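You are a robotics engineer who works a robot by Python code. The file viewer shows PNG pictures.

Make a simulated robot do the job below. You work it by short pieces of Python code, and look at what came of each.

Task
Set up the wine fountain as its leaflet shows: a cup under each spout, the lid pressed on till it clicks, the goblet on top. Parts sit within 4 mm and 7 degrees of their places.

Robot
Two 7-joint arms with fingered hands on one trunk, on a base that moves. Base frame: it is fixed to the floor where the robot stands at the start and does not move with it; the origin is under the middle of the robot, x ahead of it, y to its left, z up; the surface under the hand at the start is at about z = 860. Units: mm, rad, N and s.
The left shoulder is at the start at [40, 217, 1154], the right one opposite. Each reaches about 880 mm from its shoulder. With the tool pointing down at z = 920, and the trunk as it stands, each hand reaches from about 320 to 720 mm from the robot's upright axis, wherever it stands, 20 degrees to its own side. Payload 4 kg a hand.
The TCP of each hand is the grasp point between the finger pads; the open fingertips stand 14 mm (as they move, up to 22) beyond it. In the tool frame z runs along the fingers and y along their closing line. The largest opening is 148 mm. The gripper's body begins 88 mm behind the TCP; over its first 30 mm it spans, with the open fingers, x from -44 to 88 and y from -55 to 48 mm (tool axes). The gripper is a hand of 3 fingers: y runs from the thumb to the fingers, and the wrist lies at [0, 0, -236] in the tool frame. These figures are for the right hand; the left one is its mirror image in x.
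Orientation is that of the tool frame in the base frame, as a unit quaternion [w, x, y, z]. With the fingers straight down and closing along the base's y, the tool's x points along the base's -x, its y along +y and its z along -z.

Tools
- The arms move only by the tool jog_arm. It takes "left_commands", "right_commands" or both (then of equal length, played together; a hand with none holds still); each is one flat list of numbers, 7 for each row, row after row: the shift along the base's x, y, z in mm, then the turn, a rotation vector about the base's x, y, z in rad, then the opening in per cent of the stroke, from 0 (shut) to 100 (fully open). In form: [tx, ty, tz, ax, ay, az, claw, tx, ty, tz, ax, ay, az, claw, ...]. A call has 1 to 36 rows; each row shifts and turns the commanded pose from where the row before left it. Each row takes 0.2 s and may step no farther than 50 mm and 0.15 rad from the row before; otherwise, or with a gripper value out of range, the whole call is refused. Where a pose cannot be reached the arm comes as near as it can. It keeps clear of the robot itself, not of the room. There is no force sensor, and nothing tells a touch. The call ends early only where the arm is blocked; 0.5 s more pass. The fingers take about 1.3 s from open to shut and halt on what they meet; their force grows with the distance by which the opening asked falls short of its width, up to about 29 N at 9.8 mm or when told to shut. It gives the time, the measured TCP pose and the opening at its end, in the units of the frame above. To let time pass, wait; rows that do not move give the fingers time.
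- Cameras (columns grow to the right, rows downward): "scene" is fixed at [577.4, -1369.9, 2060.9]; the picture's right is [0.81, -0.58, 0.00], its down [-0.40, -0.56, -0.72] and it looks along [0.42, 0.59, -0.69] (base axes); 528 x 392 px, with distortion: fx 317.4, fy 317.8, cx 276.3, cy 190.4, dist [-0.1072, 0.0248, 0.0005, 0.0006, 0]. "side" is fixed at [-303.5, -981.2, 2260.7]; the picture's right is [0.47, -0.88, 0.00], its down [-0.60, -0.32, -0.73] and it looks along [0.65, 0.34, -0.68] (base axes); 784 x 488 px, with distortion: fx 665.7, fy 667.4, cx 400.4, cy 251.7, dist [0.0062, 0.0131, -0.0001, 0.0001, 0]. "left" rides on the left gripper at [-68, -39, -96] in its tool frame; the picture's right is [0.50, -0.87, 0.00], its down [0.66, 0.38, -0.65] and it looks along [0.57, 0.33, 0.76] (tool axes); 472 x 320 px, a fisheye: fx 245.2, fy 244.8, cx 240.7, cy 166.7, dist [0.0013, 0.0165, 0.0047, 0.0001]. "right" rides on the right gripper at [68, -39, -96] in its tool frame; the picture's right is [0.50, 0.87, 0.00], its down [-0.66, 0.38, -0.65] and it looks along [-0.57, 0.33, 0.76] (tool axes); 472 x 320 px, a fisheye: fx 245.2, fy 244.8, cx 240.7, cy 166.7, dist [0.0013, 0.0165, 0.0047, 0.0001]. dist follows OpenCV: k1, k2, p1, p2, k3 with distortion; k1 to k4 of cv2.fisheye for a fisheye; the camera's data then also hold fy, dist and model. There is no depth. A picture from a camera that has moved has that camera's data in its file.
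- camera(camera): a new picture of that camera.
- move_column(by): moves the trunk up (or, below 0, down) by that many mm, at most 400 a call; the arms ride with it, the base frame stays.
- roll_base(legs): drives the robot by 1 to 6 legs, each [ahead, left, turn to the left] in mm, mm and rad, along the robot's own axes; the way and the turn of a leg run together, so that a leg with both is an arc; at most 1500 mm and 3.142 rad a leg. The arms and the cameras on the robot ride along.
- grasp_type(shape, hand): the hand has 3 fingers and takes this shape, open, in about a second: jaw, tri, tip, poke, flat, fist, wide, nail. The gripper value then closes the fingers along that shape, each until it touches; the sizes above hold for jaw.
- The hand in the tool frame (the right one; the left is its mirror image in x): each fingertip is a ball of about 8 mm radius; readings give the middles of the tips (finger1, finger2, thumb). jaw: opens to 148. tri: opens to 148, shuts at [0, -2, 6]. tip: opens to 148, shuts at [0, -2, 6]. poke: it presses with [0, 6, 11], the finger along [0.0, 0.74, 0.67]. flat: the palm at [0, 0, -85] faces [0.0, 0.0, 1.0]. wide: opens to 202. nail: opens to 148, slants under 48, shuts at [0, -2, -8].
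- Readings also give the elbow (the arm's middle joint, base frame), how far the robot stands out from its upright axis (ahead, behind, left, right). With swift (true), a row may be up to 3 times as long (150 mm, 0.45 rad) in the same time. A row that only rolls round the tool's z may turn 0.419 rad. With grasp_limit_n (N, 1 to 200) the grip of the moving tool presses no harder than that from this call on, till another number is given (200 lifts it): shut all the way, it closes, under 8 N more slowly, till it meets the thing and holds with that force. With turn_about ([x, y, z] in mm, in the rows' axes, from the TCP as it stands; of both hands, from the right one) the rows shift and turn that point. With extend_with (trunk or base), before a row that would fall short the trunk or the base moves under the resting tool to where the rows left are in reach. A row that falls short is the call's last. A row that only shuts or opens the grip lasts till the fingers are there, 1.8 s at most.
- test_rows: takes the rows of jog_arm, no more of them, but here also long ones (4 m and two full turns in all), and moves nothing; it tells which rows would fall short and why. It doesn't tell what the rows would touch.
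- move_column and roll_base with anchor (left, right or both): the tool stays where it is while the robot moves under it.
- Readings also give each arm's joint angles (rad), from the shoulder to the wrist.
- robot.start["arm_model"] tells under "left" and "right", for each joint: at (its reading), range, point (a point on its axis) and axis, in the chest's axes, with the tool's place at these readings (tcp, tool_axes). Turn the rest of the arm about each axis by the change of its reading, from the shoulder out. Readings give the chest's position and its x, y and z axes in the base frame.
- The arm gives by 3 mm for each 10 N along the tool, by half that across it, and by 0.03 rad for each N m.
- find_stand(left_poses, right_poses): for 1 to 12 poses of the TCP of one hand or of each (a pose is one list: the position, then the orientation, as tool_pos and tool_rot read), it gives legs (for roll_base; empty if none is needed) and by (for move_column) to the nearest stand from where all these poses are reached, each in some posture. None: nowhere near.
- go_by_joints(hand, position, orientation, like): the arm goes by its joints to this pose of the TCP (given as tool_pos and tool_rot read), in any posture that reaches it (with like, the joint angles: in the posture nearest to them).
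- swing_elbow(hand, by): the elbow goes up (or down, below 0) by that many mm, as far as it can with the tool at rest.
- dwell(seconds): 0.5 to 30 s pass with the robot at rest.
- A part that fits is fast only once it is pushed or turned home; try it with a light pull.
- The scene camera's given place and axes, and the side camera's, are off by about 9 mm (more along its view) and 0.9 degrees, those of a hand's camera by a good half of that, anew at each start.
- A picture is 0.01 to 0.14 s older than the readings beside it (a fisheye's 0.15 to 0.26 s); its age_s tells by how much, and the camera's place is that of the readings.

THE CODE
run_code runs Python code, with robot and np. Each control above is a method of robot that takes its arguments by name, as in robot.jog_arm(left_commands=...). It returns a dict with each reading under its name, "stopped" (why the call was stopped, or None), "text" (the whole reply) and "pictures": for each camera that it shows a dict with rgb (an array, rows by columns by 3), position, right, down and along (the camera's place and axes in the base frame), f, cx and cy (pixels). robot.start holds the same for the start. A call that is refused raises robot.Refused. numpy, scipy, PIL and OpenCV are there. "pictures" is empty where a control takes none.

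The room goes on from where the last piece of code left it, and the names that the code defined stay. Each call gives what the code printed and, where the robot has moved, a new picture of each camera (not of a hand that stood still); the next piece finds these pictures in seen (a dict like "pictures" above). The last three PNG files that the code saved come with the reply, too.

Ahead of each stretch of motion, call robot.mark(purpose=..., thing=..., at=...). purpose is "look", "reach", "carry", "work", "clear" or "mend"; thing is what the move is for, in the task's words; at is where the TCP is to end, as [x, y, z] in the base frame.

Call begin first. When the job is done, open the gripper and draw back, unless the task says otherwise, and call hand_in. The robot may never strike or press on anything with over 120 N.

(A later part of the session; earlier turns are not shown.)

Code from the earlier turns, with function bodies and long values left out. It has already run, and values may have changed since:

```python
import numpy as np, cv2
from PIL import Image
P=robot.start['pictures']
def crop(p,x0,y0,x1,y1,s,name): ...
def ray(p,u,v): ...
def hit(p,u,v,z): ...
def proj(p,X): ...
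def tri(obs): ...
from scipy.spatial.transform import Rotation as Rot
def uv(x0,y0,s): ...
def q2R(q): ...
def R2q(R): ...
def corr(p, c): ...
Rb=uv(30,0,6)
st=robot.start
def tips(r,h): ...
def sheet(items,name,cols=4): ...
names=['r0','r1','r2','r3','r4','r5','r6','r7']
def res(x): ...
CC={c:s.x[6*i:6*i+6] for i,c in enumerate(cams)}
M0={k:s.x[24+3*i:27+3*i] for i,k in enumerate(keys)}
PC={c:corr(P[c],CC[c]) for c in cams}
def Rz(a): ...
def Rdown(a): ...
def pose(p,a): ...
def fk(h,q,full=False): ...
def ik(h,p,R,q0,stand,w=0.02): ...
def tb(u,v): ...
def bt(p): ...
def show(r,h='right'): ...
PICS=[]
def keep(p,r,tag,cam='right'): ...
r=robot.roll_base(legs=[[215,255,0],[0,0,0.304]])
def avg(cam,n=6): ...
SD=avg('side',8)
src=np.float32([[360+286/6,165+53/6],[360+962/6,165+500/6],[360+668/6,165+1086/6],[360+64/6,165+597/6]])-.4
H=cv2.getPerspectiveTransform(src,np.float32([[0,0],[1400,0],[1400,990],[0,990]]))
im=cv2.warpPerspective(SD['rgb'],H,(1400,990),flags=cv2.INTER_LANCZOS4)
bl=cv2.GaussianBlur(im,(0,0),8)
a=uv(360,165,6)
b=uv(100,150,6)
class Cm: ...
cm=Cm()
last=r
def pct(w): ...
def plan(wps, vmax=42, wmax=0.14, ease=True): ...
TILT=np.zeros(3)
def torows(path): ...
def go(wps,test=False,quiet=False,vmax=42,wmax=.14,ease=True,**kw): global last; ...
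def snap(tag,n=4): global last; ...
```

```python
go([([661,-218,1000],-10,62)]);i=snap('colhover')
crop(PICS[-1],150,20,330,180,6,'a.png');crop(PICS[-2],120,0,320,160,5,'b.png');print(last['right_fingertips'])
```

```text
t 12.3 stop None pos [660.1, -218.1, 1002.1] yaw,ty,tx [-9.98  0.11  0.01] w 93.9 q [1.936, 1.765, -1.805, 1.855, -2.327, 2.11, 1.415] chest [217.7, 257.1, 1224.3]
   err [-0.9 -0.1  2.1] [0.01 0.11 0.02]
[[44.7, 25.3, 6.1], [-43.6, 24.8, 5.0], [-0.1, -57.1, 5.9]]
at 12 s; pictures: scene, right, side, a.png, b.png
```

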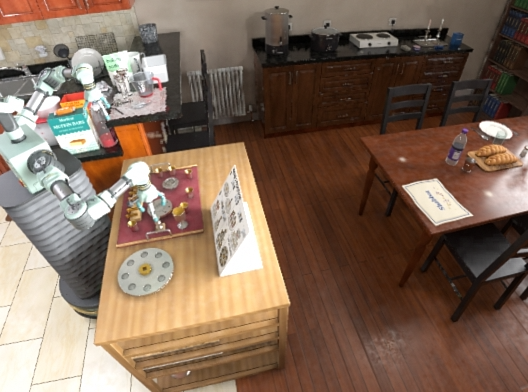

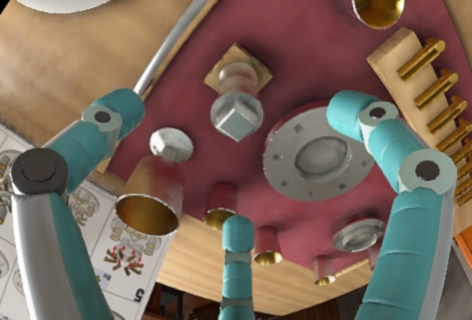

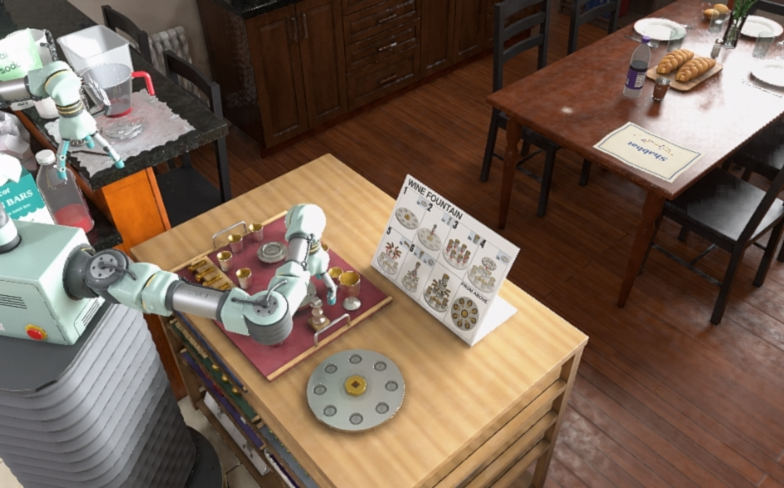

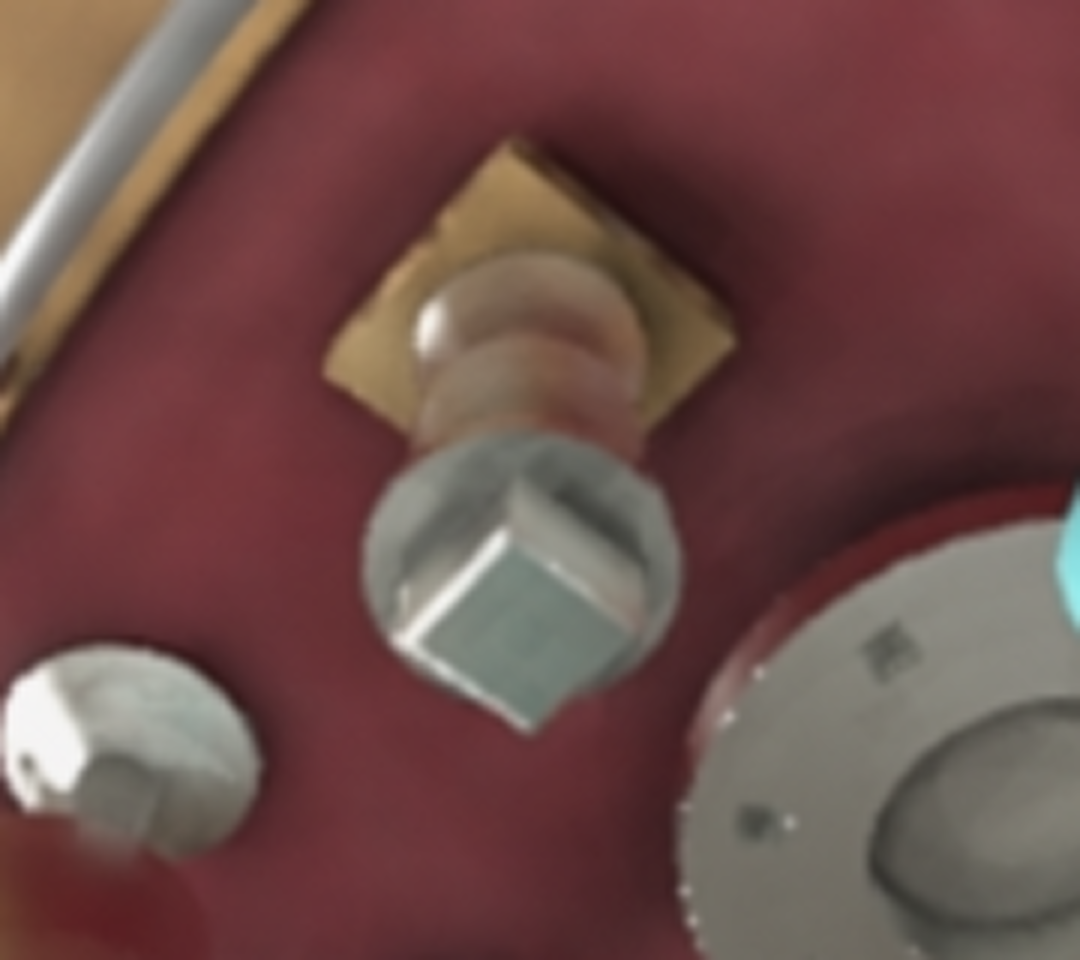

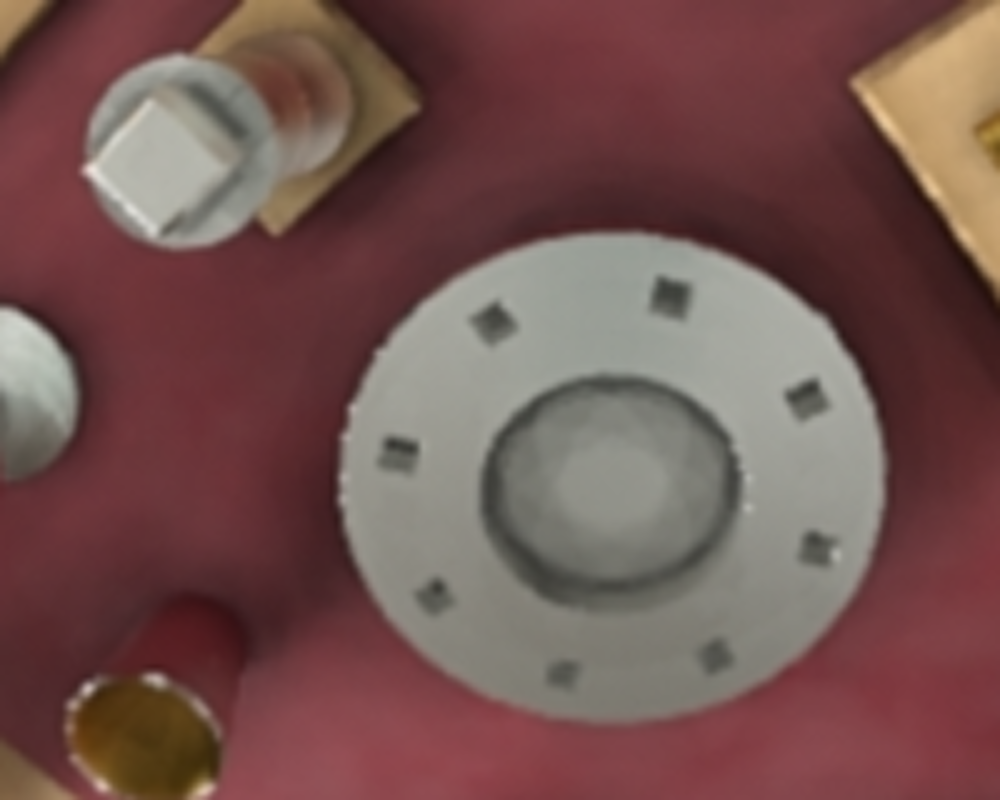

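```python
from scipy.ndimage import map_coordinates, gaussian_filter1d
def addfixed(p,cam,tag):
    p=dict(p);p['cam']=cam;p['tag']=tag;PICS.append(p);return len(PICS)-1
iSD=addfixed(SD,'side','side0');iSC=addfixed(avg('scene',6),'scene','scene0')
for i,p in enumerate(PICS): print(i,p['tag'])
PAR={};PRI={}
def setp(k,v,sig=None):
    PAR[k]=np.atleast_1d(np.array(v,float))
    if sig is not None: PRI[k]=(PAR[k].copy(),np.broadcast_to(np.array(sig,float),PAR[k].shape).copy())
def c6(c): return np.concatenate([c[:3],np.degrees(c[3:])])
for c,s_ in [('right',.55),('side',1),('scene',1)]:
    setp('cam_'+c,np.zeros(6),[6*s_]*3+[.6*s_]*3);PAR['cam_'+c]=c6(CC[c])
def camof(i,par=None):
    par=PAR if par is None else par
    p=PICS[i];c=par['cam_'+p['cam']]
    if '_R' not in p:
        R=np.stack([p['right'],p['down'],p['along']],1);U_,_,Vt=np.linalg.svd(R);p['_R']=U_@Vt
    R=p['_R'];pos=p['position']+R@c[:3];R=R@cv2.Rodrigues(np.radians(c[3:]))[0]
    k='n%d'%i
    if k in par:
        n=par[k];Rn=cv2.Rodrigues(np.radians(n[3:]))[0]
        pos=p['tp']+n[:3]+Rn@(pos-p['tp']);R=Rn@R
    return dict(position=pos,right=R[:,0],down=R[:,1],along=R[:,2],f=p['f'],fy=p['fy'],cx=p['cx'],cy=p['cy'],dist=p['dist'],model=p['model'],rgb=p['rgb'])
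def toolof(i,par=None):
    par=PAR if par is None else par
    p=PICS[i];n=par.get('n%d'%i,np.zeros(6))
    return p['tp']+n[:3],cv2.Rodrigues(np.radians(n[3:]))[0]@p['tR']
def need(i):
    if PICS[i]['cam']=='right' and 'n%d'%i not in PAR: setp('n%d'%i,np.zeros(6),[.6]*3+[.1]*3)
def circ(c,r,t): 
    t=np.radians(t);return np.stack([c[0]+r*np.cos(t),c[1]+r*np.sin(t),c[2]+0*t],1)
def sq(c,s,ang,t):
    # t in [0,4): side index + fraction
    k=np.floor(t);f=t-k;a=np.radians(ang+90*k)
    x=s/2;y=(f-.5)*s
    return np.stack([c[0]+x*np.cos(a)-y*np.sin(a),c[1]+x*np.sin(a)+y*np.cos(a),c[2]+0*t],1)
OBS={}
def linear(p):
    return (p['rgb'].astype(float)/255)**1.6*255
def edges(i,name,fn,ts,rng=3,sig=.4,minc=6,dt=1e-3,pol=0,mask=None):
    need(i);p=camof(i);ts=np.array(ts,float)
    u=proj(p,fn(PAR,ts));u2=proj(p,fn(PAR,ts+dt));t=u2-u;t/=np.linalg.norm(t,axis=1)[:,None];n=np.stack([t[:,1],-t[:,0]],1)
    if '_lin' not in PICS[i]: PICS[i]['_lin']=linear(PICS[i])
    im=PICS[i]['_lin'];H,W=im.shape[:2]
    s=np.arange(-rng-1,rng+1.01,.1)
    prof=0
    for o in (-.6,0,.6):
        xy=u[:,None,:]+s[None,:,None]*n[:,None,:]+o*t[:,None,:]
        prof=prof+np.stack([map_coordinates(im[...,c],[xy[...,1],xy[...,0]],order=1,mode='nearest') for c in range(3)],-1)/3
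    d=gaussian_filter1d(prof,5,axis=1,order=1)*10;g=np.linalg.norm(d,axis=2)/1.73
    if pol: g=np.where(d.sum(2)*pol>0,g,0)
    g2=g[:,10:-10];k=g2.argmax(1);best=g2.max(1);off=s[10:-10][k]
    ok=(best>minc)&(k>0)&(k<g2.shape[1]-1)&(u[:,0]>3)&(u[:,0]<W-4)&(u[:,1]>3)&(u[:,1]<H-4)
    e=u+off[:,None]*n
    if PICS[i]['cam']=='right':
        rgb=PICS[i]['rgb'].astype(int)
        if '_fm' not in PICS[i]:
            fm=((rgb[...,1]-rgb[...,0]>25)&(rgb[...,2]-rgb[...,0]>20)).astype(np.uint8);PICS[i]['_fm']=cv2.dilate(fm,np.ones((7,7),np.uint8))
        ok&=PICS[i]['_fm'][np.clip(e[:,1].astype(int),0,H-1),np.clip(e[:,0].astype(int),0,W-1)]==0
    if mask is not None: ok&=mask(e)
    if ok.sum(): OBS[(i,name)]=dict(fn=fn,ts=ts[ok],uv=e[ok],n=n[ok],sig=sig)
    else: OBS.pop((i,name),None)
def point(i,name,fn,u,sig=.6):
    need(i);OBS[(i,name)]=dict(fn=lambda par,ts:np.repeat(np.atleast_2d(fn(par)),2,0),ts=np.zeros(2),uv=np.array([u,u],float),n=np.eye(2),sig=sig)
class Spy(dict):
    def __init__(s,d): super().__init__(d);s.used=set()
    def __getitem__(s,k): s.used.add(k);return super().__getitem__(k)
    def get(s,k,d=None):
        if k in s: s.used.add(k)
        return super().get(k,d)
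def ores(k,par,cam=None):
    o=OBS[k];p=camof(k[0],par) if cam is None else cam
    return ((proj(p,o['fn'](par,o['ts']))-o['uv'])*o['n']).sum(1)/o['sig']
def solve(keys=None,free=None,it=6,verbose=True,cov=False):
    keys=list(OBS) if keys is None else keys;deps={}
    for k in keys:
        sp=Spy(PAR);ores(k,sp);deps[k]=sp.used
    allp=set().union(*deps.values())
    fr=sorted(allp if free is None else allp&set(free));off={};N=0
    for k in fr: off[k]=N;N+=len(PAR[k])
    for _ in range(it):
        Hh=np.zeros((N,N));g=np.zeros(N);cams={i:camof(i) for i in set(k[0] for k in keys)};dc={}
        for k in keys:
            r0=ores(k,PAR,cams[k[0]]);idx=[];J=[]
            for q in deps[k]:
                if q not in off: continue
                iscam=q.startswith('cam_') or q=='n%d'%k[0]
                for j in range(len(PAR[q])):
                    v=PAR[q][j];PAR[q][j]=v+1e-3
                    if iscam:
                        if (k[0],q,j) not in dc: dc[(k[0],q,j)]=camof(k[0])
                        c=dc[(k[0],q,j)]
                    else: c=cams[k[0]]
                    J.append((ores(k,PAR,c)-r0)/1e-3);PAR[q][j]=v;idx.append(off[q]+j)
            if not idx: continue
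            J=np.array(J).T;w=1/(1+(r0/1.5)**2)
            Hh[np.ix_(idx,idx)]+=J.T@(J*w[:,None]);g[idx]+=J.T@(w*r0)
        for q in fr:
            sl=np.arange(off[q],off[q]+len(PAR[q]))
            if q in PRI: m,s_=PRI[q];Hh[sl,sl]+=1/s_**2;g[sl]+=(PAR[q]-m)/s_**2
            else: Hh[sl,sl]+=1e-3
        d=-np.linalg.solve(Hh,g)
        for q in fr: PAR[q]=PAR[q]+d[off[q]:off[q]+len(PAR[q])]
        if np.abs(d).max()<.01: break
    Cv=np.linalg.inv(Hh);SG={q:np.sqrt(np.diag(Cv)[off[q]:off[q]+len(PAR[q])]) for q in fr}
    if verbose:
        for q in fr: print(q,PAR[q],'+-',SG[q])
    return SG
def report(keys=None):
    for k in (keys or OBS):
        r_=ores(k,PAR)*OBS[k]['sig'];print(k,len(r_),'med|r| %.2f mean %.2f'%(np.median(np.abs(r_)),r_.mean()),end=' | ')
    print()
def overlay(i,box,s,name=None,curves=(),obs=True,gain=1):
    p=camof(i);x0,y0,x1,y1=box
    M=np.array([[1/s,0,x0-.5+.5/s],[0,1/s,y0-.5+.5/s]])
    c=cv2.warpAffine(p['rgb'],M,(int((x1-x0)*s),int((y1-y0)*s)),flags=cv2.INTER_CUBIC|cv2.WARP_INVERSE_MAP)
    if gain!=1: c=np.clip(c.astype(float)*gain,0,255).astype(np.uint8)
    f=lambda u:(u-[x0,y0]+.5)*s-.5
    for X in curves:
        u=f(proj(p,X))
        if len(u)==1: cv2.drawMarker(c,tuple(map(int,u[0])),(0,255,0),cv2.MARKER_CROSS,9,1)
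        else: cv2.polylines(c,[np.int32(u*16)],False,(0,255,0),1,cv2.LINE_AA,4)
    if obs:
        for k,o in OBS.items():
            if k[0]!=i: continue
            for a_,b_ in zip(f(o['uv']),f(proj(p,o['fn'](PAR,o['ts'])))):
                cv2.circle(c,tuple(np.int32(b_*16)),20,(0,90,255),-1,cv2.LINE_AA,4);cv2.circle(c,tuple(np.int32(a_*16)),20,(255,0,0),-1,cv2.LINE_AA,4)
    if name: Image.fromarray(c).save(name)
    return c
def around(i,X,r,s,**kw):
    u=np.round(proj(camof(i),X)[0]).astype(int);return overlay(i,(u[0]-r,u[1]-r,u[0]+r,u[1]+r),s,**kw)
def grid(ims,name,cols=3):
    ims=list(ims)
    while len(ims)%cols: ims.append(ims[0]*0)
    Image.fromarray(np.vstack([np.hstack(ims[i:i+cols]) for i in range(0,len(ims),cols)])).save(name)
D5=uv(120,0,5)
hs=[(672,298),(807,399),(819,549),(715,656),(563,674),(434,596),(398,454),(494,323)]
Hs=np.array([hit(camof(4),*D5(*h),895.5) for h in hs]);c=Hs.mean(0);print(c,np.linalg.norm(Hs-c,axis=1),np.degrees(np.arctan2(*(Hs-c)[:,1::-1].T)))
for q in [(340,478),(886,470),(484,490),(740,480)]: print(np.linalg.norm(hit(camof(4),*D5(*q),895.5)-c))
Rs=np.array([M0[n] for n in names]);c=Rs.mean(0);print(c,np.linalg.norm(Rs-c,axis=1),np.degrees(np.arctan2(*(Rs-c)[:,1::-1].T)))
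for q in [(448,263),(497,303),(466,357),(416,314),(371,300),(552,305)]: 
    d=hit(camof(0),*Rb(*q),889.5)-M0['hub'];print(np.linalg.norm(d),np.degrees(np.arctan2(d[1],d[0])))
print(np.linalg.norm(hit(camof(0),*Rb(953,300),874.5)-c),np.linalg.norm(hit(camof(0),*Rb(748,240),874.5)-hit(camof(0),*Rb(883,245),874.5)))
A6=uv(150,20,6)
for q,q2 in [((512,533),(153,97)),((645,627),(226,168)),((530,735),(160,236)),((400,640),(88,170))]: print(tri([(camof(5),*A6(*q)),(camof(4),*D5(*q2))]))
print(tri([(camof(5),*A6(523,568)),(camof(4),*D5(185,152))]))
```

```text
0 start
1 up
2 stand
3 way1
4 way2
5 colhover
6 side0
7 scene0
[ 703.84 -108.05  895.5 ] [51.47 51.63 52.02 51.46 51.48 51.73 51.86 51.43] [-164.09  151.17  106.26   61.18   16.01  -29.12  -73.66 -118.79]
65.24045207036461
65.43434445006044
30.593172766074137
30.431797519999407
[ 517.88 -419.67  874.46] [90.09 90.09 89.35 89.41 90.32 89.32 89.39 89.86] [  76.07   31.05  -14.19  -59.14 -103.87 -148.87  165.93  121.19]
12.148486915212416 -150.69866764397383
11.614336261477376 120.20731451750578
12.452239289581179 29.293636495081977
11.95241447490785 -63.51611567520086
25.091908553418303 -74.89819115541164
26.59920286966185 114.45158388104464
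123.26254052373945 33.5255176663317
(array([ 646.78, -223.53,  969.79]), [array([-0.3,  0.3]), array([ 0.3, -0.2])])
(array([ 652.55, -207.85,  969.02]), [array([-0.6,  0.6]), array([ 0.5, -0.4])])
(array([ 668.06, -213.75,  969.04]), [array([ 0., -0.]), array([-0.,  0.])])
(array([ 662.79, -229.67,  967.8 ]), [array([-0.3,  0.3]), array([ 0.3, -0.2])])
(array([ 657.41, -218.65,  954.63]), [array([-0.1,  0.1]), array([ 0., -0.])])
at 12 s; pictures: none, as the robot has not moved
```

```python
setp('dish',[703.8,-108,895.5,16.1]);setp('dishD',[65.3,30.5,51.7,7.2]) # Ro, Ri, Rh, hole side
setp('plate',[517.9,-419.7,874.5,31.0]);setp('plateD',[123.3,89.7,16.7,25.8,17,15]) # R, ring, recess r, hub r, square side, hub height
setp('col',[657.5,-218.7,969,-21.]);setp('colD',[17.5,16.7,14.]) # collar r, peg side, peg height
setp('lid',[820,53,885]);setp('lidD',[39.])
for k in range(1,9): setp('c%d'%k,M0['c%d'%k][:2])
setp('cupD',[917,20.]);setp('gob',[761.6,-261.8,970.5,28])
def holec(par,k,nm='dish'):
    d=par[nm];a=np.radians(d[3]+45*k);r_=par['dishD'][2];return np.array([d[0]+r_*np.cos(a),d[1]+r_*np.sin(a),d[2]])
def recc(par,k):
    d=par['plate'];a=np.radians(d[3]+45*k);r_=par['plateD'][1];return np.array([d[0]+r_*np.cos(a),d[1]+r_*np.sin(a),d[2]])
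def hubc(par): return par['plate'][:3]+[0,0,par['plateD'][5]]
T360=np.arange(0,360,6.);T24=np.arange(0,360,15.)
TSQ=np.array([k+f for k in range(4) for f in (.3,.5,.7)])
def obs_dish(i,rng=2,holes=True,nm='dish'):
    edges(i,'dishO',lambda p,t:circ(p[nm],p['dishD'][0],t),T360,rng)
    if holes:
        for k in range(8): edges(i,'dh%d'%k,lambda p,t,k=k:sq(holec(p,k,nm),p['dishD'][3],p[nm][3]+45*k,t),TSQ,min(rng,1.5),minc=4,pol=0)
def obs_plate(i,rng=2,ks=range(8),hub=True,sqr=True):
    edges(i,'plO',lambda p,t:circ(p['plate'],p['plateD'][0],t),np.arange(0,360,4.),rng,sig=.6)
    for k in ks: edges(i,'rec%d'%k,lambda p,t,k=k:circ(recc(p,k),p['plateD'][2],t),T24,rng,sig=.5)
    if hub: edges(i,'hub',lambda p,t:circ(hubc(p),p['plateD'][3],t),np.arange(0,360,10.),rng)
    if sqr: edges(i,'hubsq',lambda p,t:sq(hubc(p),p['plateD'][4],p['plate'][3]+45,t),TSQ,min(rng,1.5))
def obs_col(i,rng=2):
    edges(i,'collar',lambda p,t:circ(p['col'][:3]-[0,0,p['colD'][2]],p['colD'][0],t),np.arange(0,360,10.),rng)
    edges(i,'peg',lambda p,t:sq(p['col'],p['colD'][1],p['col'][3],t),TSQ,1.5,sig=.8)
def obs_cup(i,k,rng=2):
    edges(i,'c%d'%k,lambda p,t:circ([*p['c%d'%k],p['cupD'][0]],p['cupD'][1],t),T24,rng,sig=.8)
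def obs_lid(i,rng=2): edges(i,'lid',lambda p,t:circ(p['lid'],p['lidD'][0],t),np.arange(0,360,10.),rng)
def obs_gob(i,rng=2): edges(i,'gob',lambda p,t:circ(p['gob'],p['gob'][3],t),T24,rng,sig=.8)
tt=np.arange(0,361,5.);ts4=np.array([0,.999,1,1.999,2,2.999,3,3.999])
def allcurves():
    cv_=[circ(PAR['dish'],PAR['dishD'][0],tt),circ(PAR['plate'],PAR['plateD'][0],tt),circ(hubc(PAR),PAR['plateD'][3],tt),circ(PAR['lid'],PAR['lidD'][0],tt),circ(PAR['gob'],PAR['gob'][3],tt),circ(PAR['col'][:3]-[0,0,PAR['colD'][2]],PAR['colD'][0],tt),sq(PAR['col'],PAR['colD'][1],PAR['col'][3],ts4)]
    cv_+=[circ([*PAR['c%d'%k],PAR['cupD'][0]],PAR['cupD'][1],tt) for k in range(1,9)]
    cv_+=[circ(recc(PAR,k),PAR['plateD'][2],tt) for k in range(8)]+[sq(holec(PAR,k),PAR['dishD'][3],PAR['dish'][3]+45*k,ts4) for k in range(8)]
    return cv_
grid([overlay(i,(0,0,472,320),1.6,curves=allcurves()) for i in range(6)],'a.png',2)
```

```text
at 12 s; pictures: a.png
```

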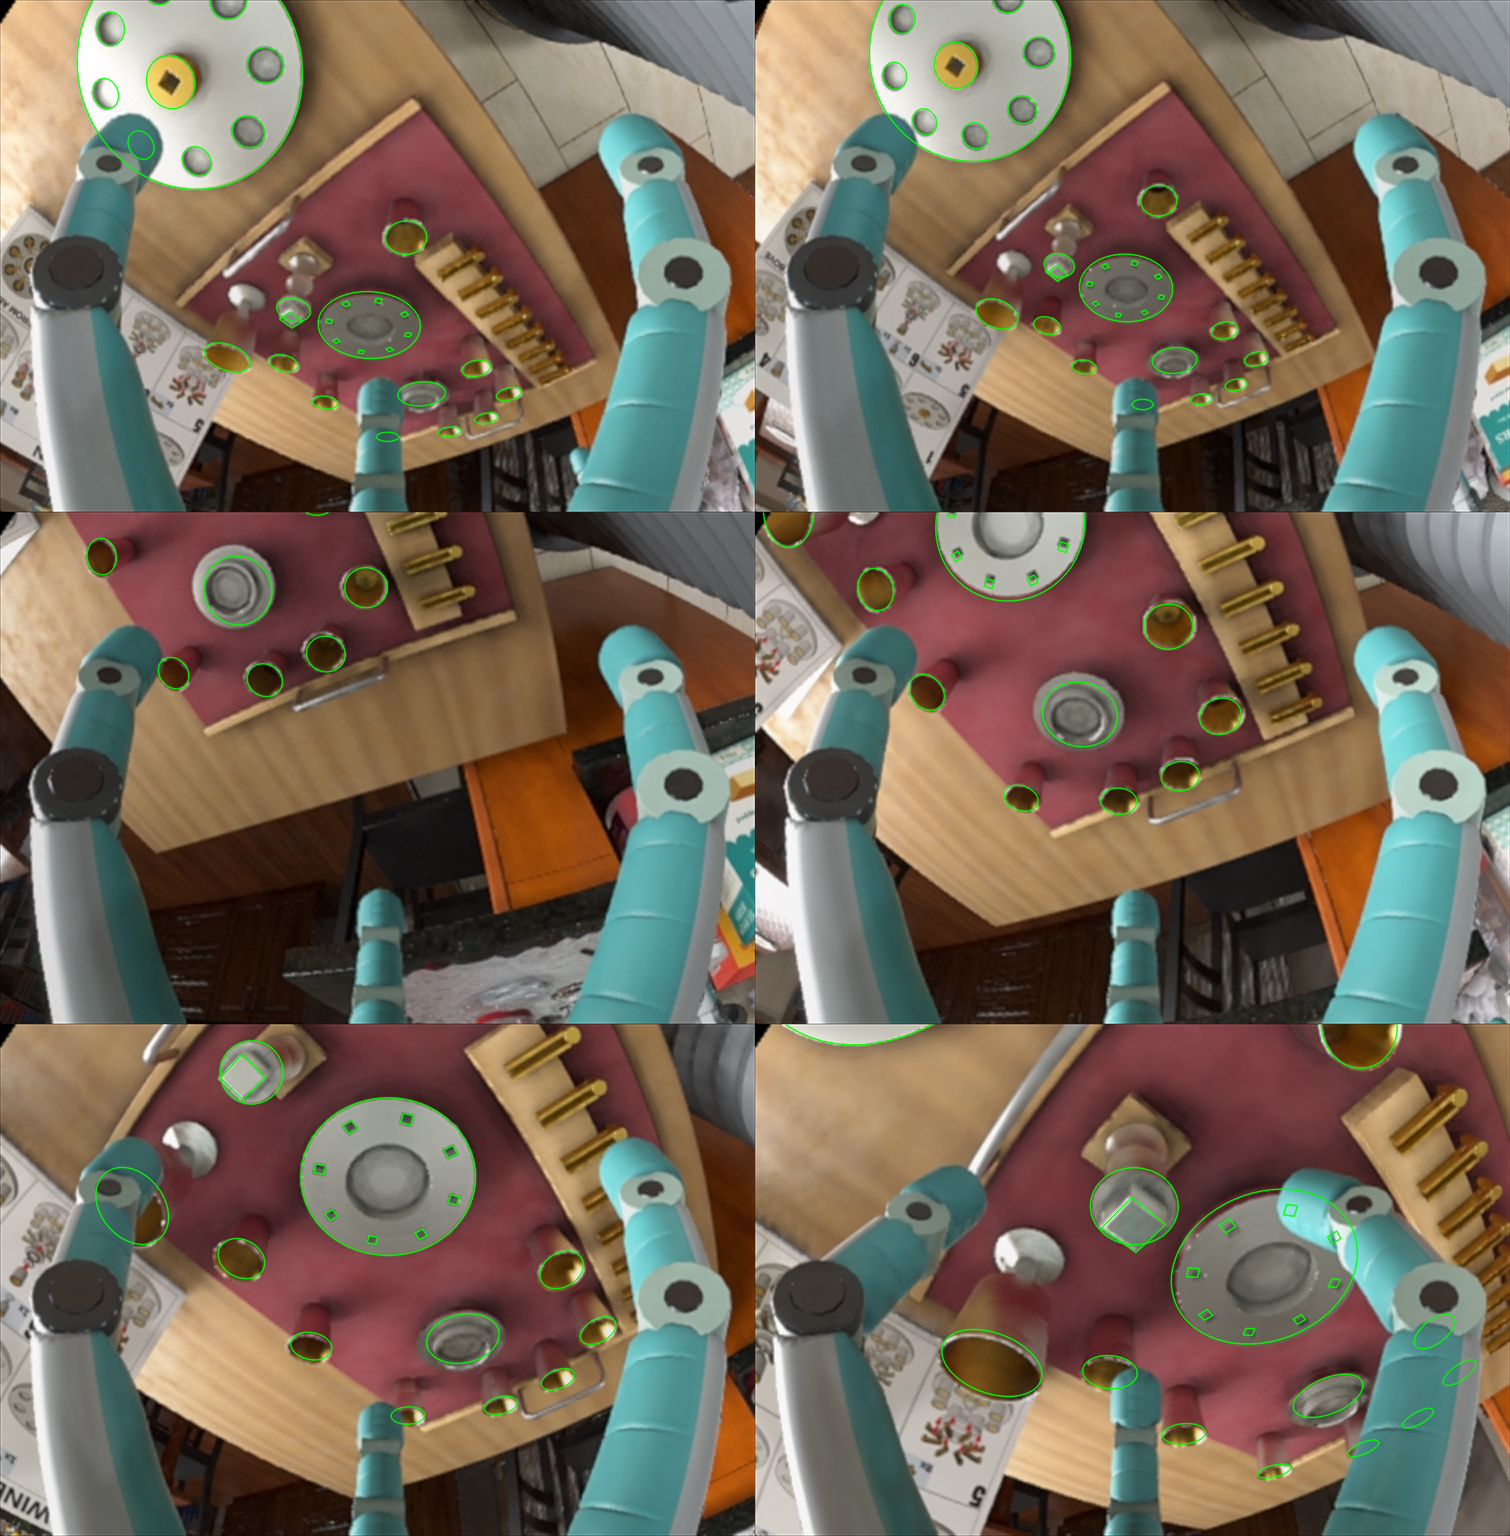

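```python
import time
setp('lid',[821,54,886]);setp('lidD',[46.5])
vis={0:[1,2,3,8,7],1:[1,2,3,8,7],2:[4,6,7],3:[2,3,4,5,6,7,8],4:[2,3,5,6,7,8],5:[1,3],6:[1,3,4,5,6,7,8],7:[]}
t0=time.time()
for rng in (3,2,1.5):
    for i in (0,1,3,4,5,6,7): obs_dish(i,rng,holes=i in(3,4))
    for i in (0,1,6,7): obs_plate(i,rng,sqr=i<2)
    for i in (4,5): obs_col(i,rng)
    for i in (2,3,4,6): obs_lid(i,rng)
    for i in (0,1,5,6): obs_gob(i,rng)
    for i,ks in vis.items():
        for k in ks: obs_cup(i,k,min(rng,2))
    solve(verbose=rng==1.5,it=3)
print(time.time()-t0)
grid([around(5,PAR['col'][:3],50,5),around(4,PAR['col'][:3],50,5),around(4,PAR['dish'][:3],62,250/62),around(0,hubc(PAR),62,250/62),around(3,PAR['lid'],50,5),around(6,hubc(PAR),62,250/62)],'a.png')
```

```text
c1 [ 547.37 -156.25] +- [1.87 1.86]
c2 [ 807.44 -185.87] +- [2.17 2.1 ]
c3 [875.44 -95.18] +- [2.25 2.18]
c4 [931.79  52.14] +- [2.32 2.29]
c5 [861.61 136.42] +- [2.23 2.26]
c6 [792.03 161.44] +- [2.12 2.15]
c7 [715.72 140.58] +- [2.04 2.04]
c8 [684.74  45.39] +- [2.   1.98]
cam_right [ 0.42 -3.03  1.26  0.24  0.06 -0.35] +- [1.86 2.26 2.48 0.07 0.09 0.09]
cam_scene [-4.72 -4.01 -5.17  0.42 -0.99 -0.99] +- [4.47 4.46 3.49 0.15 0.15 0.16]
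cam_side [-1.28  2.82 -6.95 -0.14  0.12 -0.  ] +- [3.24 3.5  3.24 0.1  0.1  0.1 ]
col [ 657.91 -221.58  969.15  -21.17] +- [1.99 1.94 2.93 2.67]
colD [17.04 16.41 14.41] +- [0.07 0.26 0.36]
cupD [922.87  19.95] +- [2.94 0.08]
dish [ 700.82 -112.04  904.18   16.25] +- [2.   1.97 2.93 0.13]
dishD [63.02 30.5  49.94  8.22] +- [ 0.12 31.62  0.11  0.09]
gob [ 755.66 -264.7   979.82   26.61] +- [2.31 2.06 3.04 0.24]
lid [816.86  44.36 895.87] +- [2.14 2.12 2.97]
lidD [45.94] +- [0.12]
n0 [ 0.31  0.1   0.11 -0.02 -0.04  0.05] +- [0.42 0.43 0.4  0.06 0.07 0.06]
n1 [-0.45 -0.11 -0.01 -0.05  0.03  0.06] +- [0.44 0.44 0.42 0.06 0.07 0.06]
n2 [-0.35 -0.21 -0.23 -0.03  0.1  -0.09] +- [0.52 0.52 0.53 0.09 0.09 0.09]
n3 [ 0.7  -0.65  0.35 -0.04 -0.1  -0.1 ] +- [0.43 0.44 0.42 0.07 0.08 0.06]
n4 [-0.01  0.91 -0.8   0.11  0.07  0.11] +- [0.34 0.34 0.37 0.07 0.07 0.06]
n5 [-0.08 -0.03  0.5  -0.02 -0.07  0.  ] +- [0.44 0.45 0.4  0.08 0.07 0.07]
plate [ 518.52 -422.62  878.28   31.12] +- [1.95 1.88 3.04 0.11]
plateD [122.12  89.92  16.9   25.57  17.99  13.89] +- [0.27 0.2  0.06 0.1  0.32 0.22]
5.007686376571655
at 12 s; pictures: a.png
```

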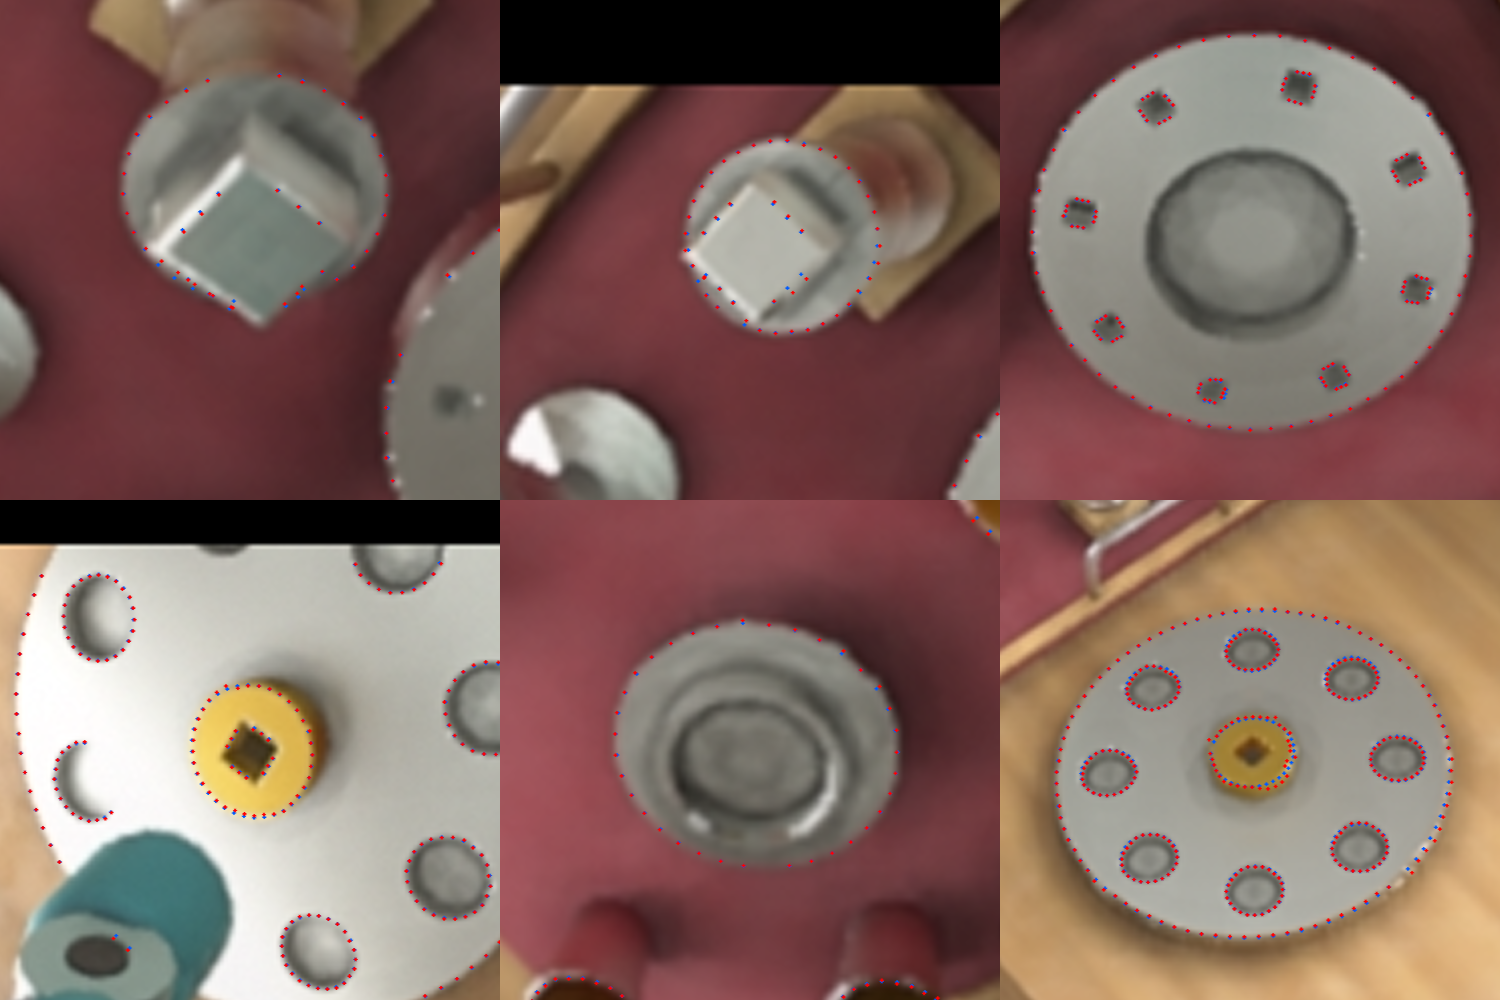

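```python
def sphsil(campos,c,r,t,down):
    d=c-campos;L=np.linalg.norm(d);d=d/L
    e1=-down-(-down@d)*d;e1/=np.linalg.norm(e1);e2=np.cross(d,e1)
    t=np.radians(t);rr=r*np.sqrt(1-(r/L)**2)
    return c-d*r*r/L+rr*(np.cos(t)[:,None]*e1+np.sin(t)[:,None]*e2)
def tipw(i,j,par=None):
    tp,tR=toolof(i,par);return tp+tR@PICS[i]['tips'][j]
ims=[]
for i in (4,5):
    c=camof(i)
    for j in (2,1,0): ims.append(around(i,tipw(i,j),40,6,curves=[sphsil(c['position'],tipw(i,j),8,tt,c['down'])],obs=False))
grid(ims,'a.png')
```

```text
at 12 s; pictures: a.png
```

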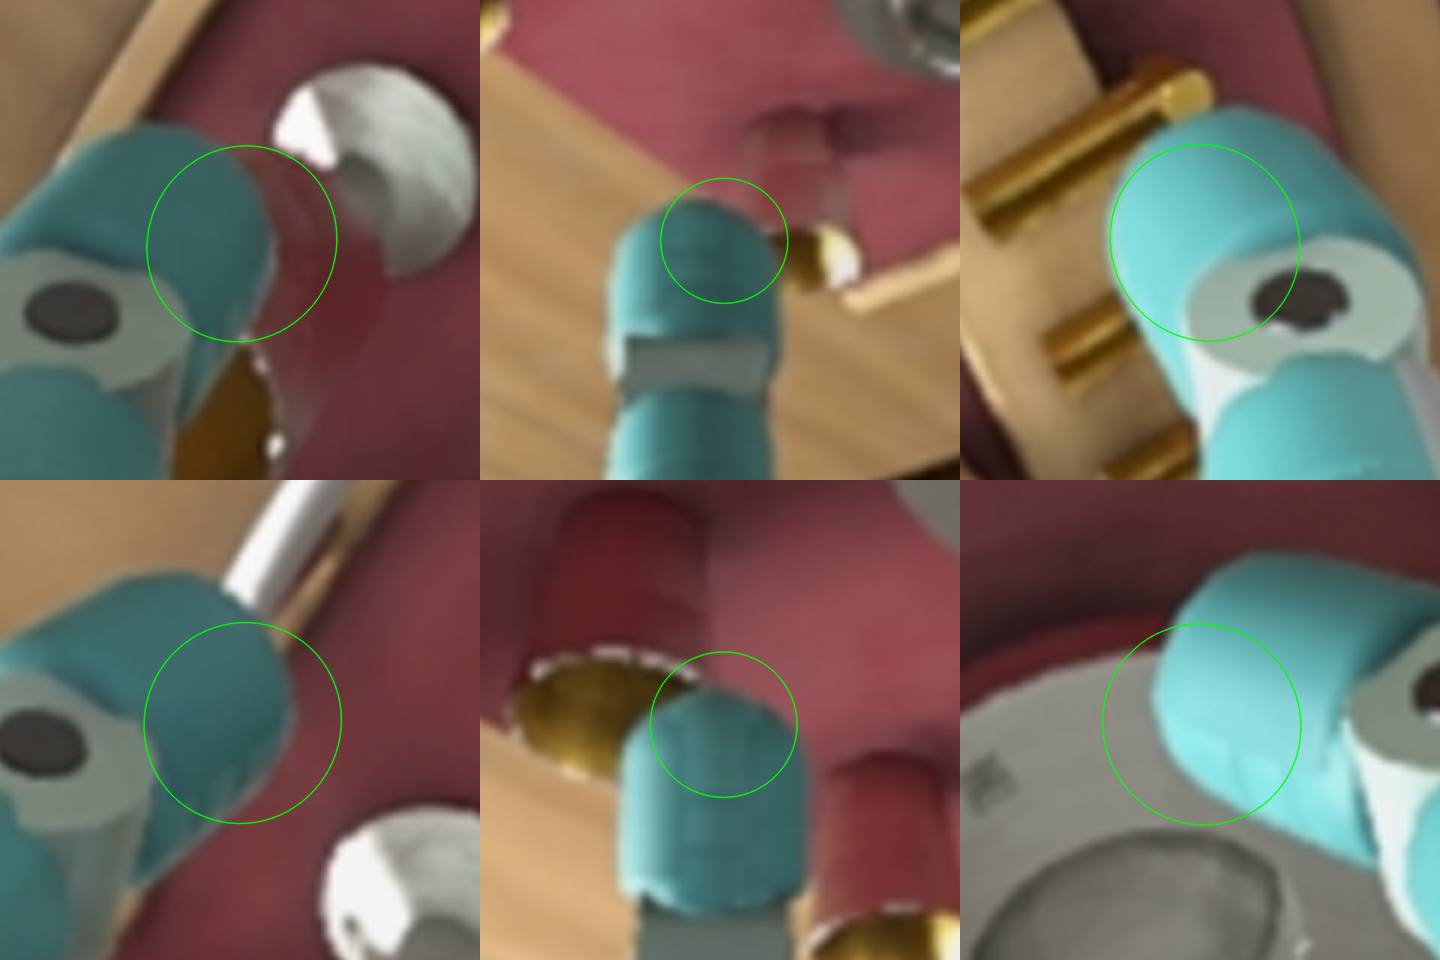

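```python
cx,cy=PAR['col'][:2]
cur=[np.array([[cx,cy,z]]) for z in range(870,975,10)]
grid([around(0,[cx,cy,920],35,10,curves=cur,obs=False,gain=1.2),around(6,[cx,cy,920],25,14,curves=cur,obs=False),around(0,[cx,cy,920],35,10,obs=False,gain=1.2),around(6,[cx,cy,920],25,14,obs=False)],'a.png',2)
R4=uv(100,100,4)
for q5,q0 in [((510,148),(361,204)),((735,345),(425,262)),((325,372),(300,250))]:
    X,e=tri([(camof(5),*A6(*q5)),(camof(0),*R4(*q0))]);print(X,e,X-[cx,cy,0])
print(tri([(camof(5),*A6(735,345)),(camof(4),*D5(421,103))]))
```

```text
[ 629.47 -234.6   883.68] [array([0.6, 0.1]), array([-0.3, -0.1])] [-28.44 -13.02 883.68]
[ 646.35 -194.02  882.56] [array([-0.9, -0.4]), array([0.4, 0.2])] [-11.56  27.56 882.56]
[ 673.65 -249.07  878.23] [array([0.8, 0. ]), array([-0.4, -0.1])] [ 15.73 -27.49 878.23]
(array([ 644.99, -193.45,  884.72]), [array([ 0.6, -0.6]), array([-0.6,  0.5])])
at 12 s; pictures: a.png
```

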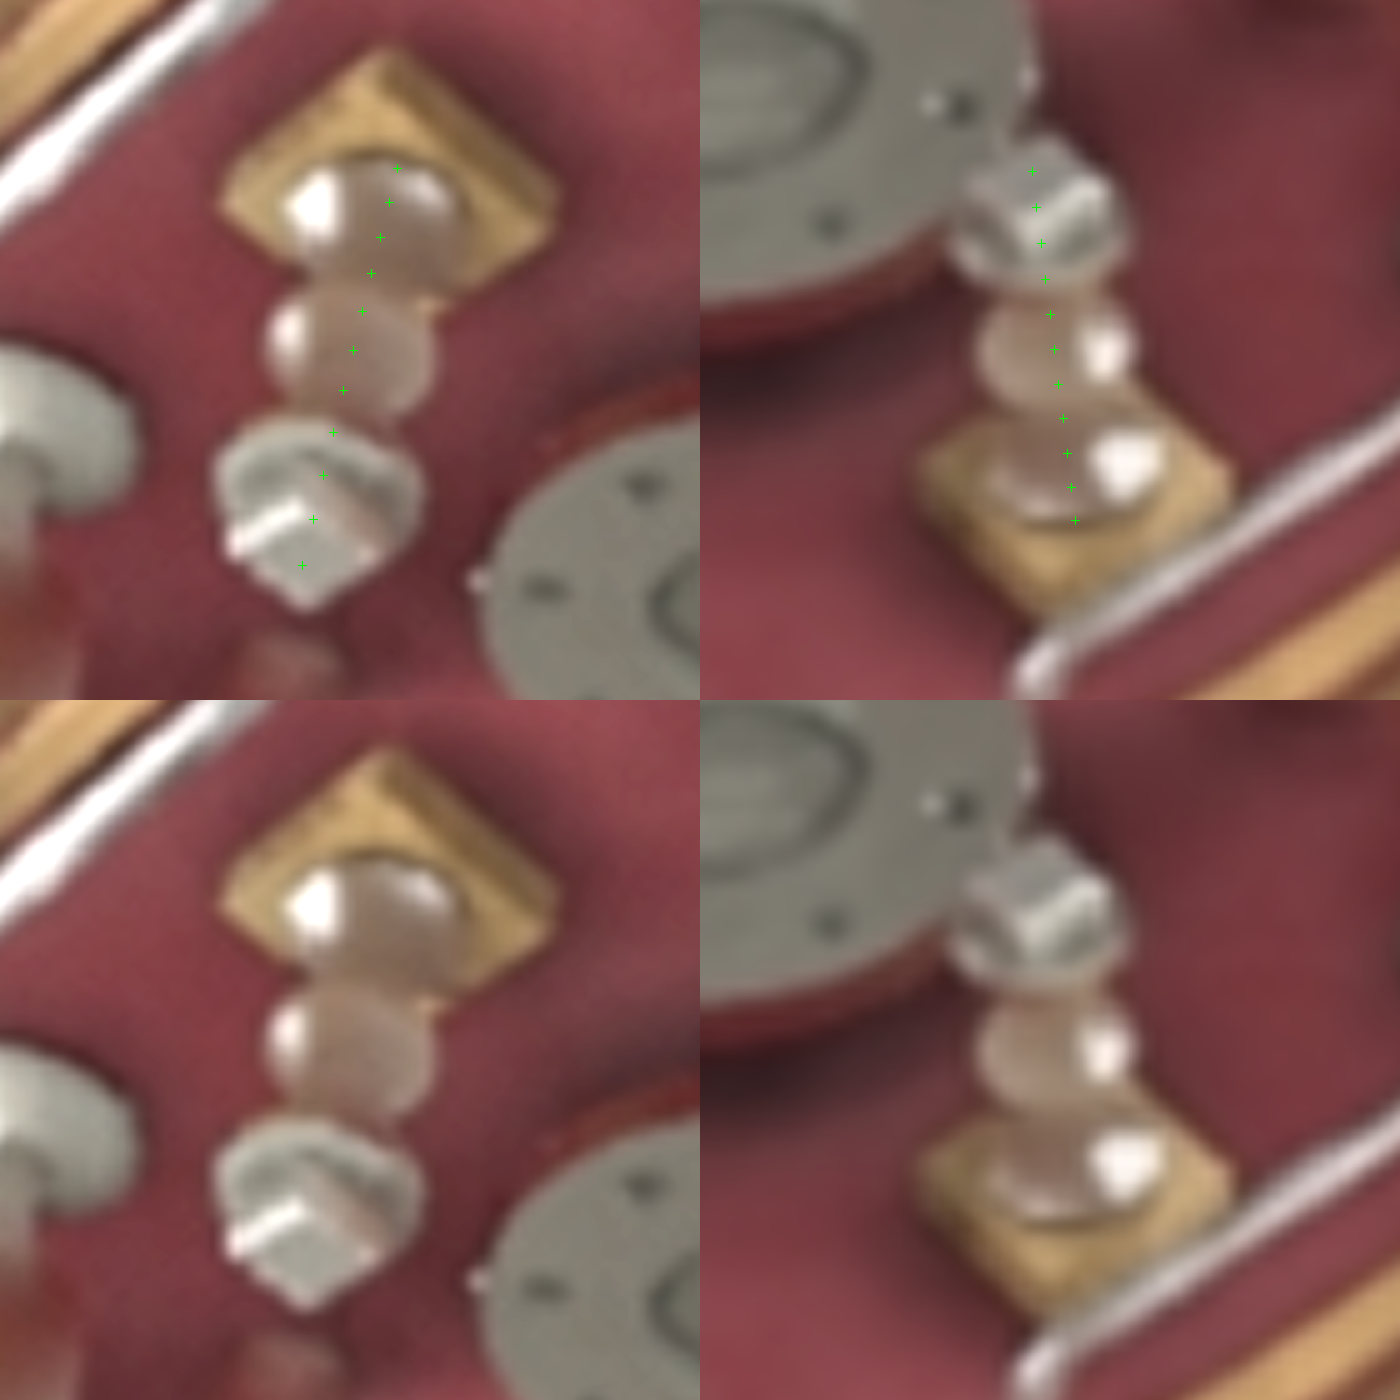

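```python
cm.p=cm.p+[-1.8,0,2.1]
def tipcircle(r):
    T=np.array(r['right_fingertips']);A_=np.c_[2*T[:,:2],np.ones(3)];s=np.linalg.solve(A_,(T[:,:2]**2).sum(1));return s[:2],np.sqrt(s[2]+s[0]**2+s[1]**2),T[:,2].mean()
robot.mark(purpose='reach',thing='column',at=[658,-219,943])
tg=PAR['col'][:3]-Rdown(-10)@[0,-3,0]
go([([tg[0],tg[1],975],-10,pct(62)),([tg[0],tg[1],943],-10,pct(54),16)]);i=snap('colpre')
print(last['right_fingertips'],tipcircle(last),last['right_gripper_width'])
overlay(i,(100,40,380,280),4,'a.png',curves=allcurves()[5:7]+[np.array([tipw(i,j)]) for j in range(3)])
```

```text
t 13.7 stop None pos [657.3, -218.7, 942.8] yaw,ty,tx [-9.87  0.11  0.01] w 54.2 q [1.906, 1.773, -1.972, 1.852, -2.236, 1.836, 1.559] chest [217.6, 257.0, 1224.3]
   err [-1.13 -0.07 -0.2 ] [0.01 0.11 0.13]
[[30.1, 17.8, 6.2], [-30.4, 18.6, 6.3], [0.5, -34.8, 5.9]] (array([-0.39,  0.33]), np.float64(35.13847047344315), np.float64(6.133333333333333)) 54.2
at 14 s; pictures: scene, right, side, a.png
```

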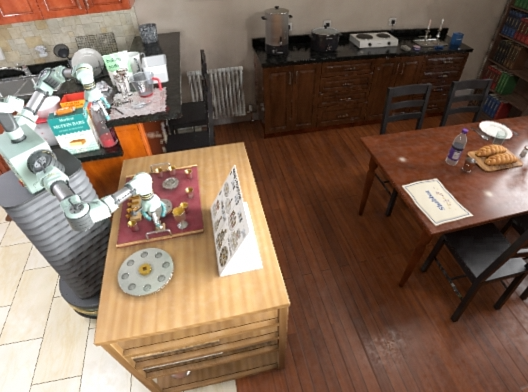

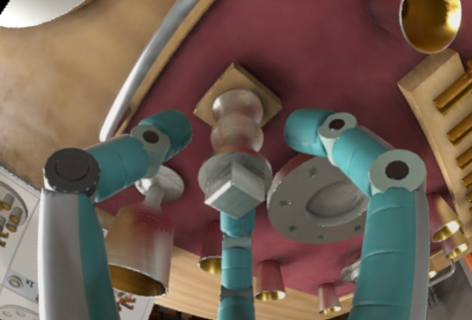

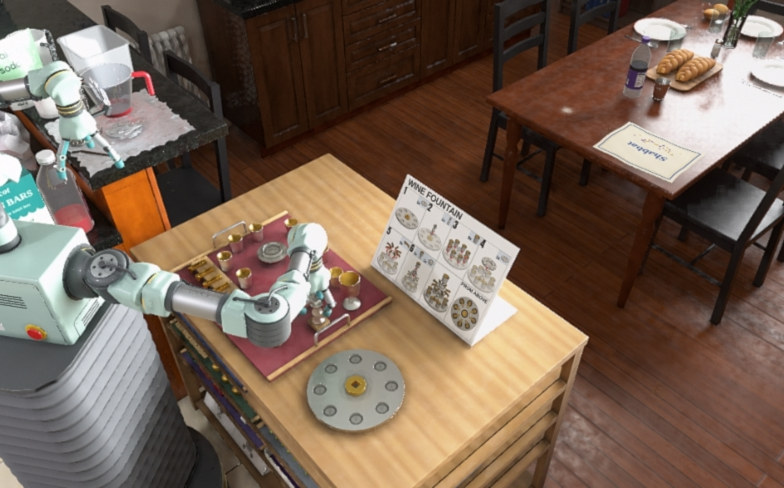

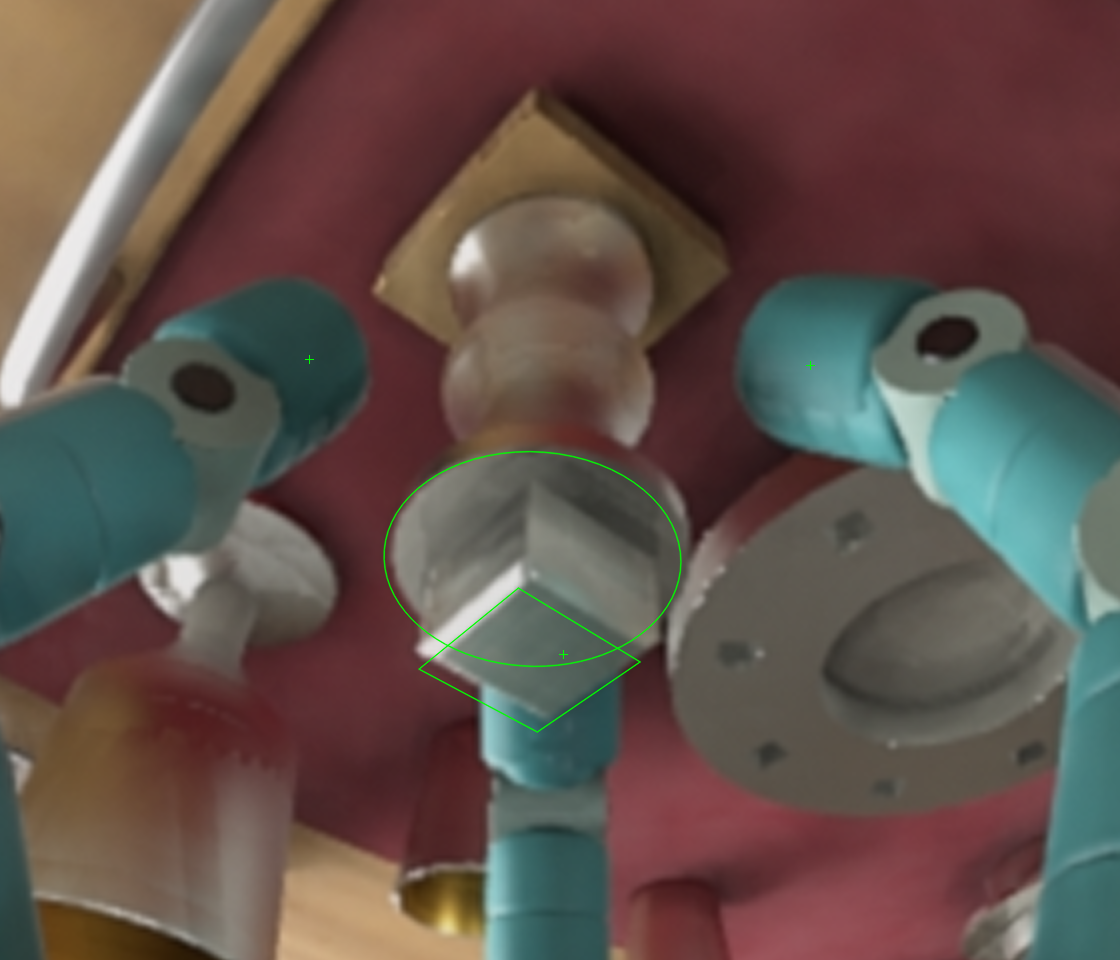

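```python
ic=i
setp('block',[657.9,-221.6,883.5,-21.5,43])
def obs_block(i,rng=2,ts=None):
    edges(i,'block',lambda p,t:sq(p['block'],p['block'][4],p['block'][3],t),np.array([k+f for k in range(4) for f in np.arange(.12,.9,.08)]) if ts is None else ts,rng,sig=.6)
B4=uv(100,40,4)
def pegc(par,k,dz=0):
    c=par['col'];a=np.radians(c[3]+45+90*k);r_=par['colD'][1]/2**.5;return np.array([c[0]+r_*np.cos(a),c[1]+r_*np.sin(a),c[2]-dz])
for k in range(4): print(k,(proj(camof(ic),pegc(PAR,k))[0]-[100,40]+.5)*4)
for k in list(OBS):
    if k[1]=='peg': del OBS[k]
for rng in (3,2,1.5):
    edges(ic,'collar',lambda p,t:circ(p['col'][:3]-[0,0,p['colD'][2]],p['colD'][0],t),np.r_[np.arange(80,140,5.),np.arange(260,320,5.)],rng)
    obs_dish(ic,rng);obs_cup(ic,1,rng)
    solve(verbose=False,it=3)
for k in ['cam_right','col','colD','dish','n8']:print(k,PAR[k])
overlay(ic,(170,40,310,240),6,'a.png',curves=allcurves()[5:7]+[sq(PAR['block'],43,-21.5,ts4),circ([*PAR['col'][:2],884.5],17,tt)])
```

```text
0 [537.4  732.01]
1 [640.13 661.95]
2 [518.35 588.15]
3 [419.04 669.16]
cam_right [ 1.31 -1.93  1.99  0.28  0.07 -0.35]
col [ 658.05 -220.12  969.43  -21.17]
colD [17.01 16.41 14.16]
dish [ 700.92 -110.58  904.33   16.22]
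n8 [ 0.84 -0.49  0.04 -0.06 -0.04 -0.06]
at 14 s; pictures: a.png
```

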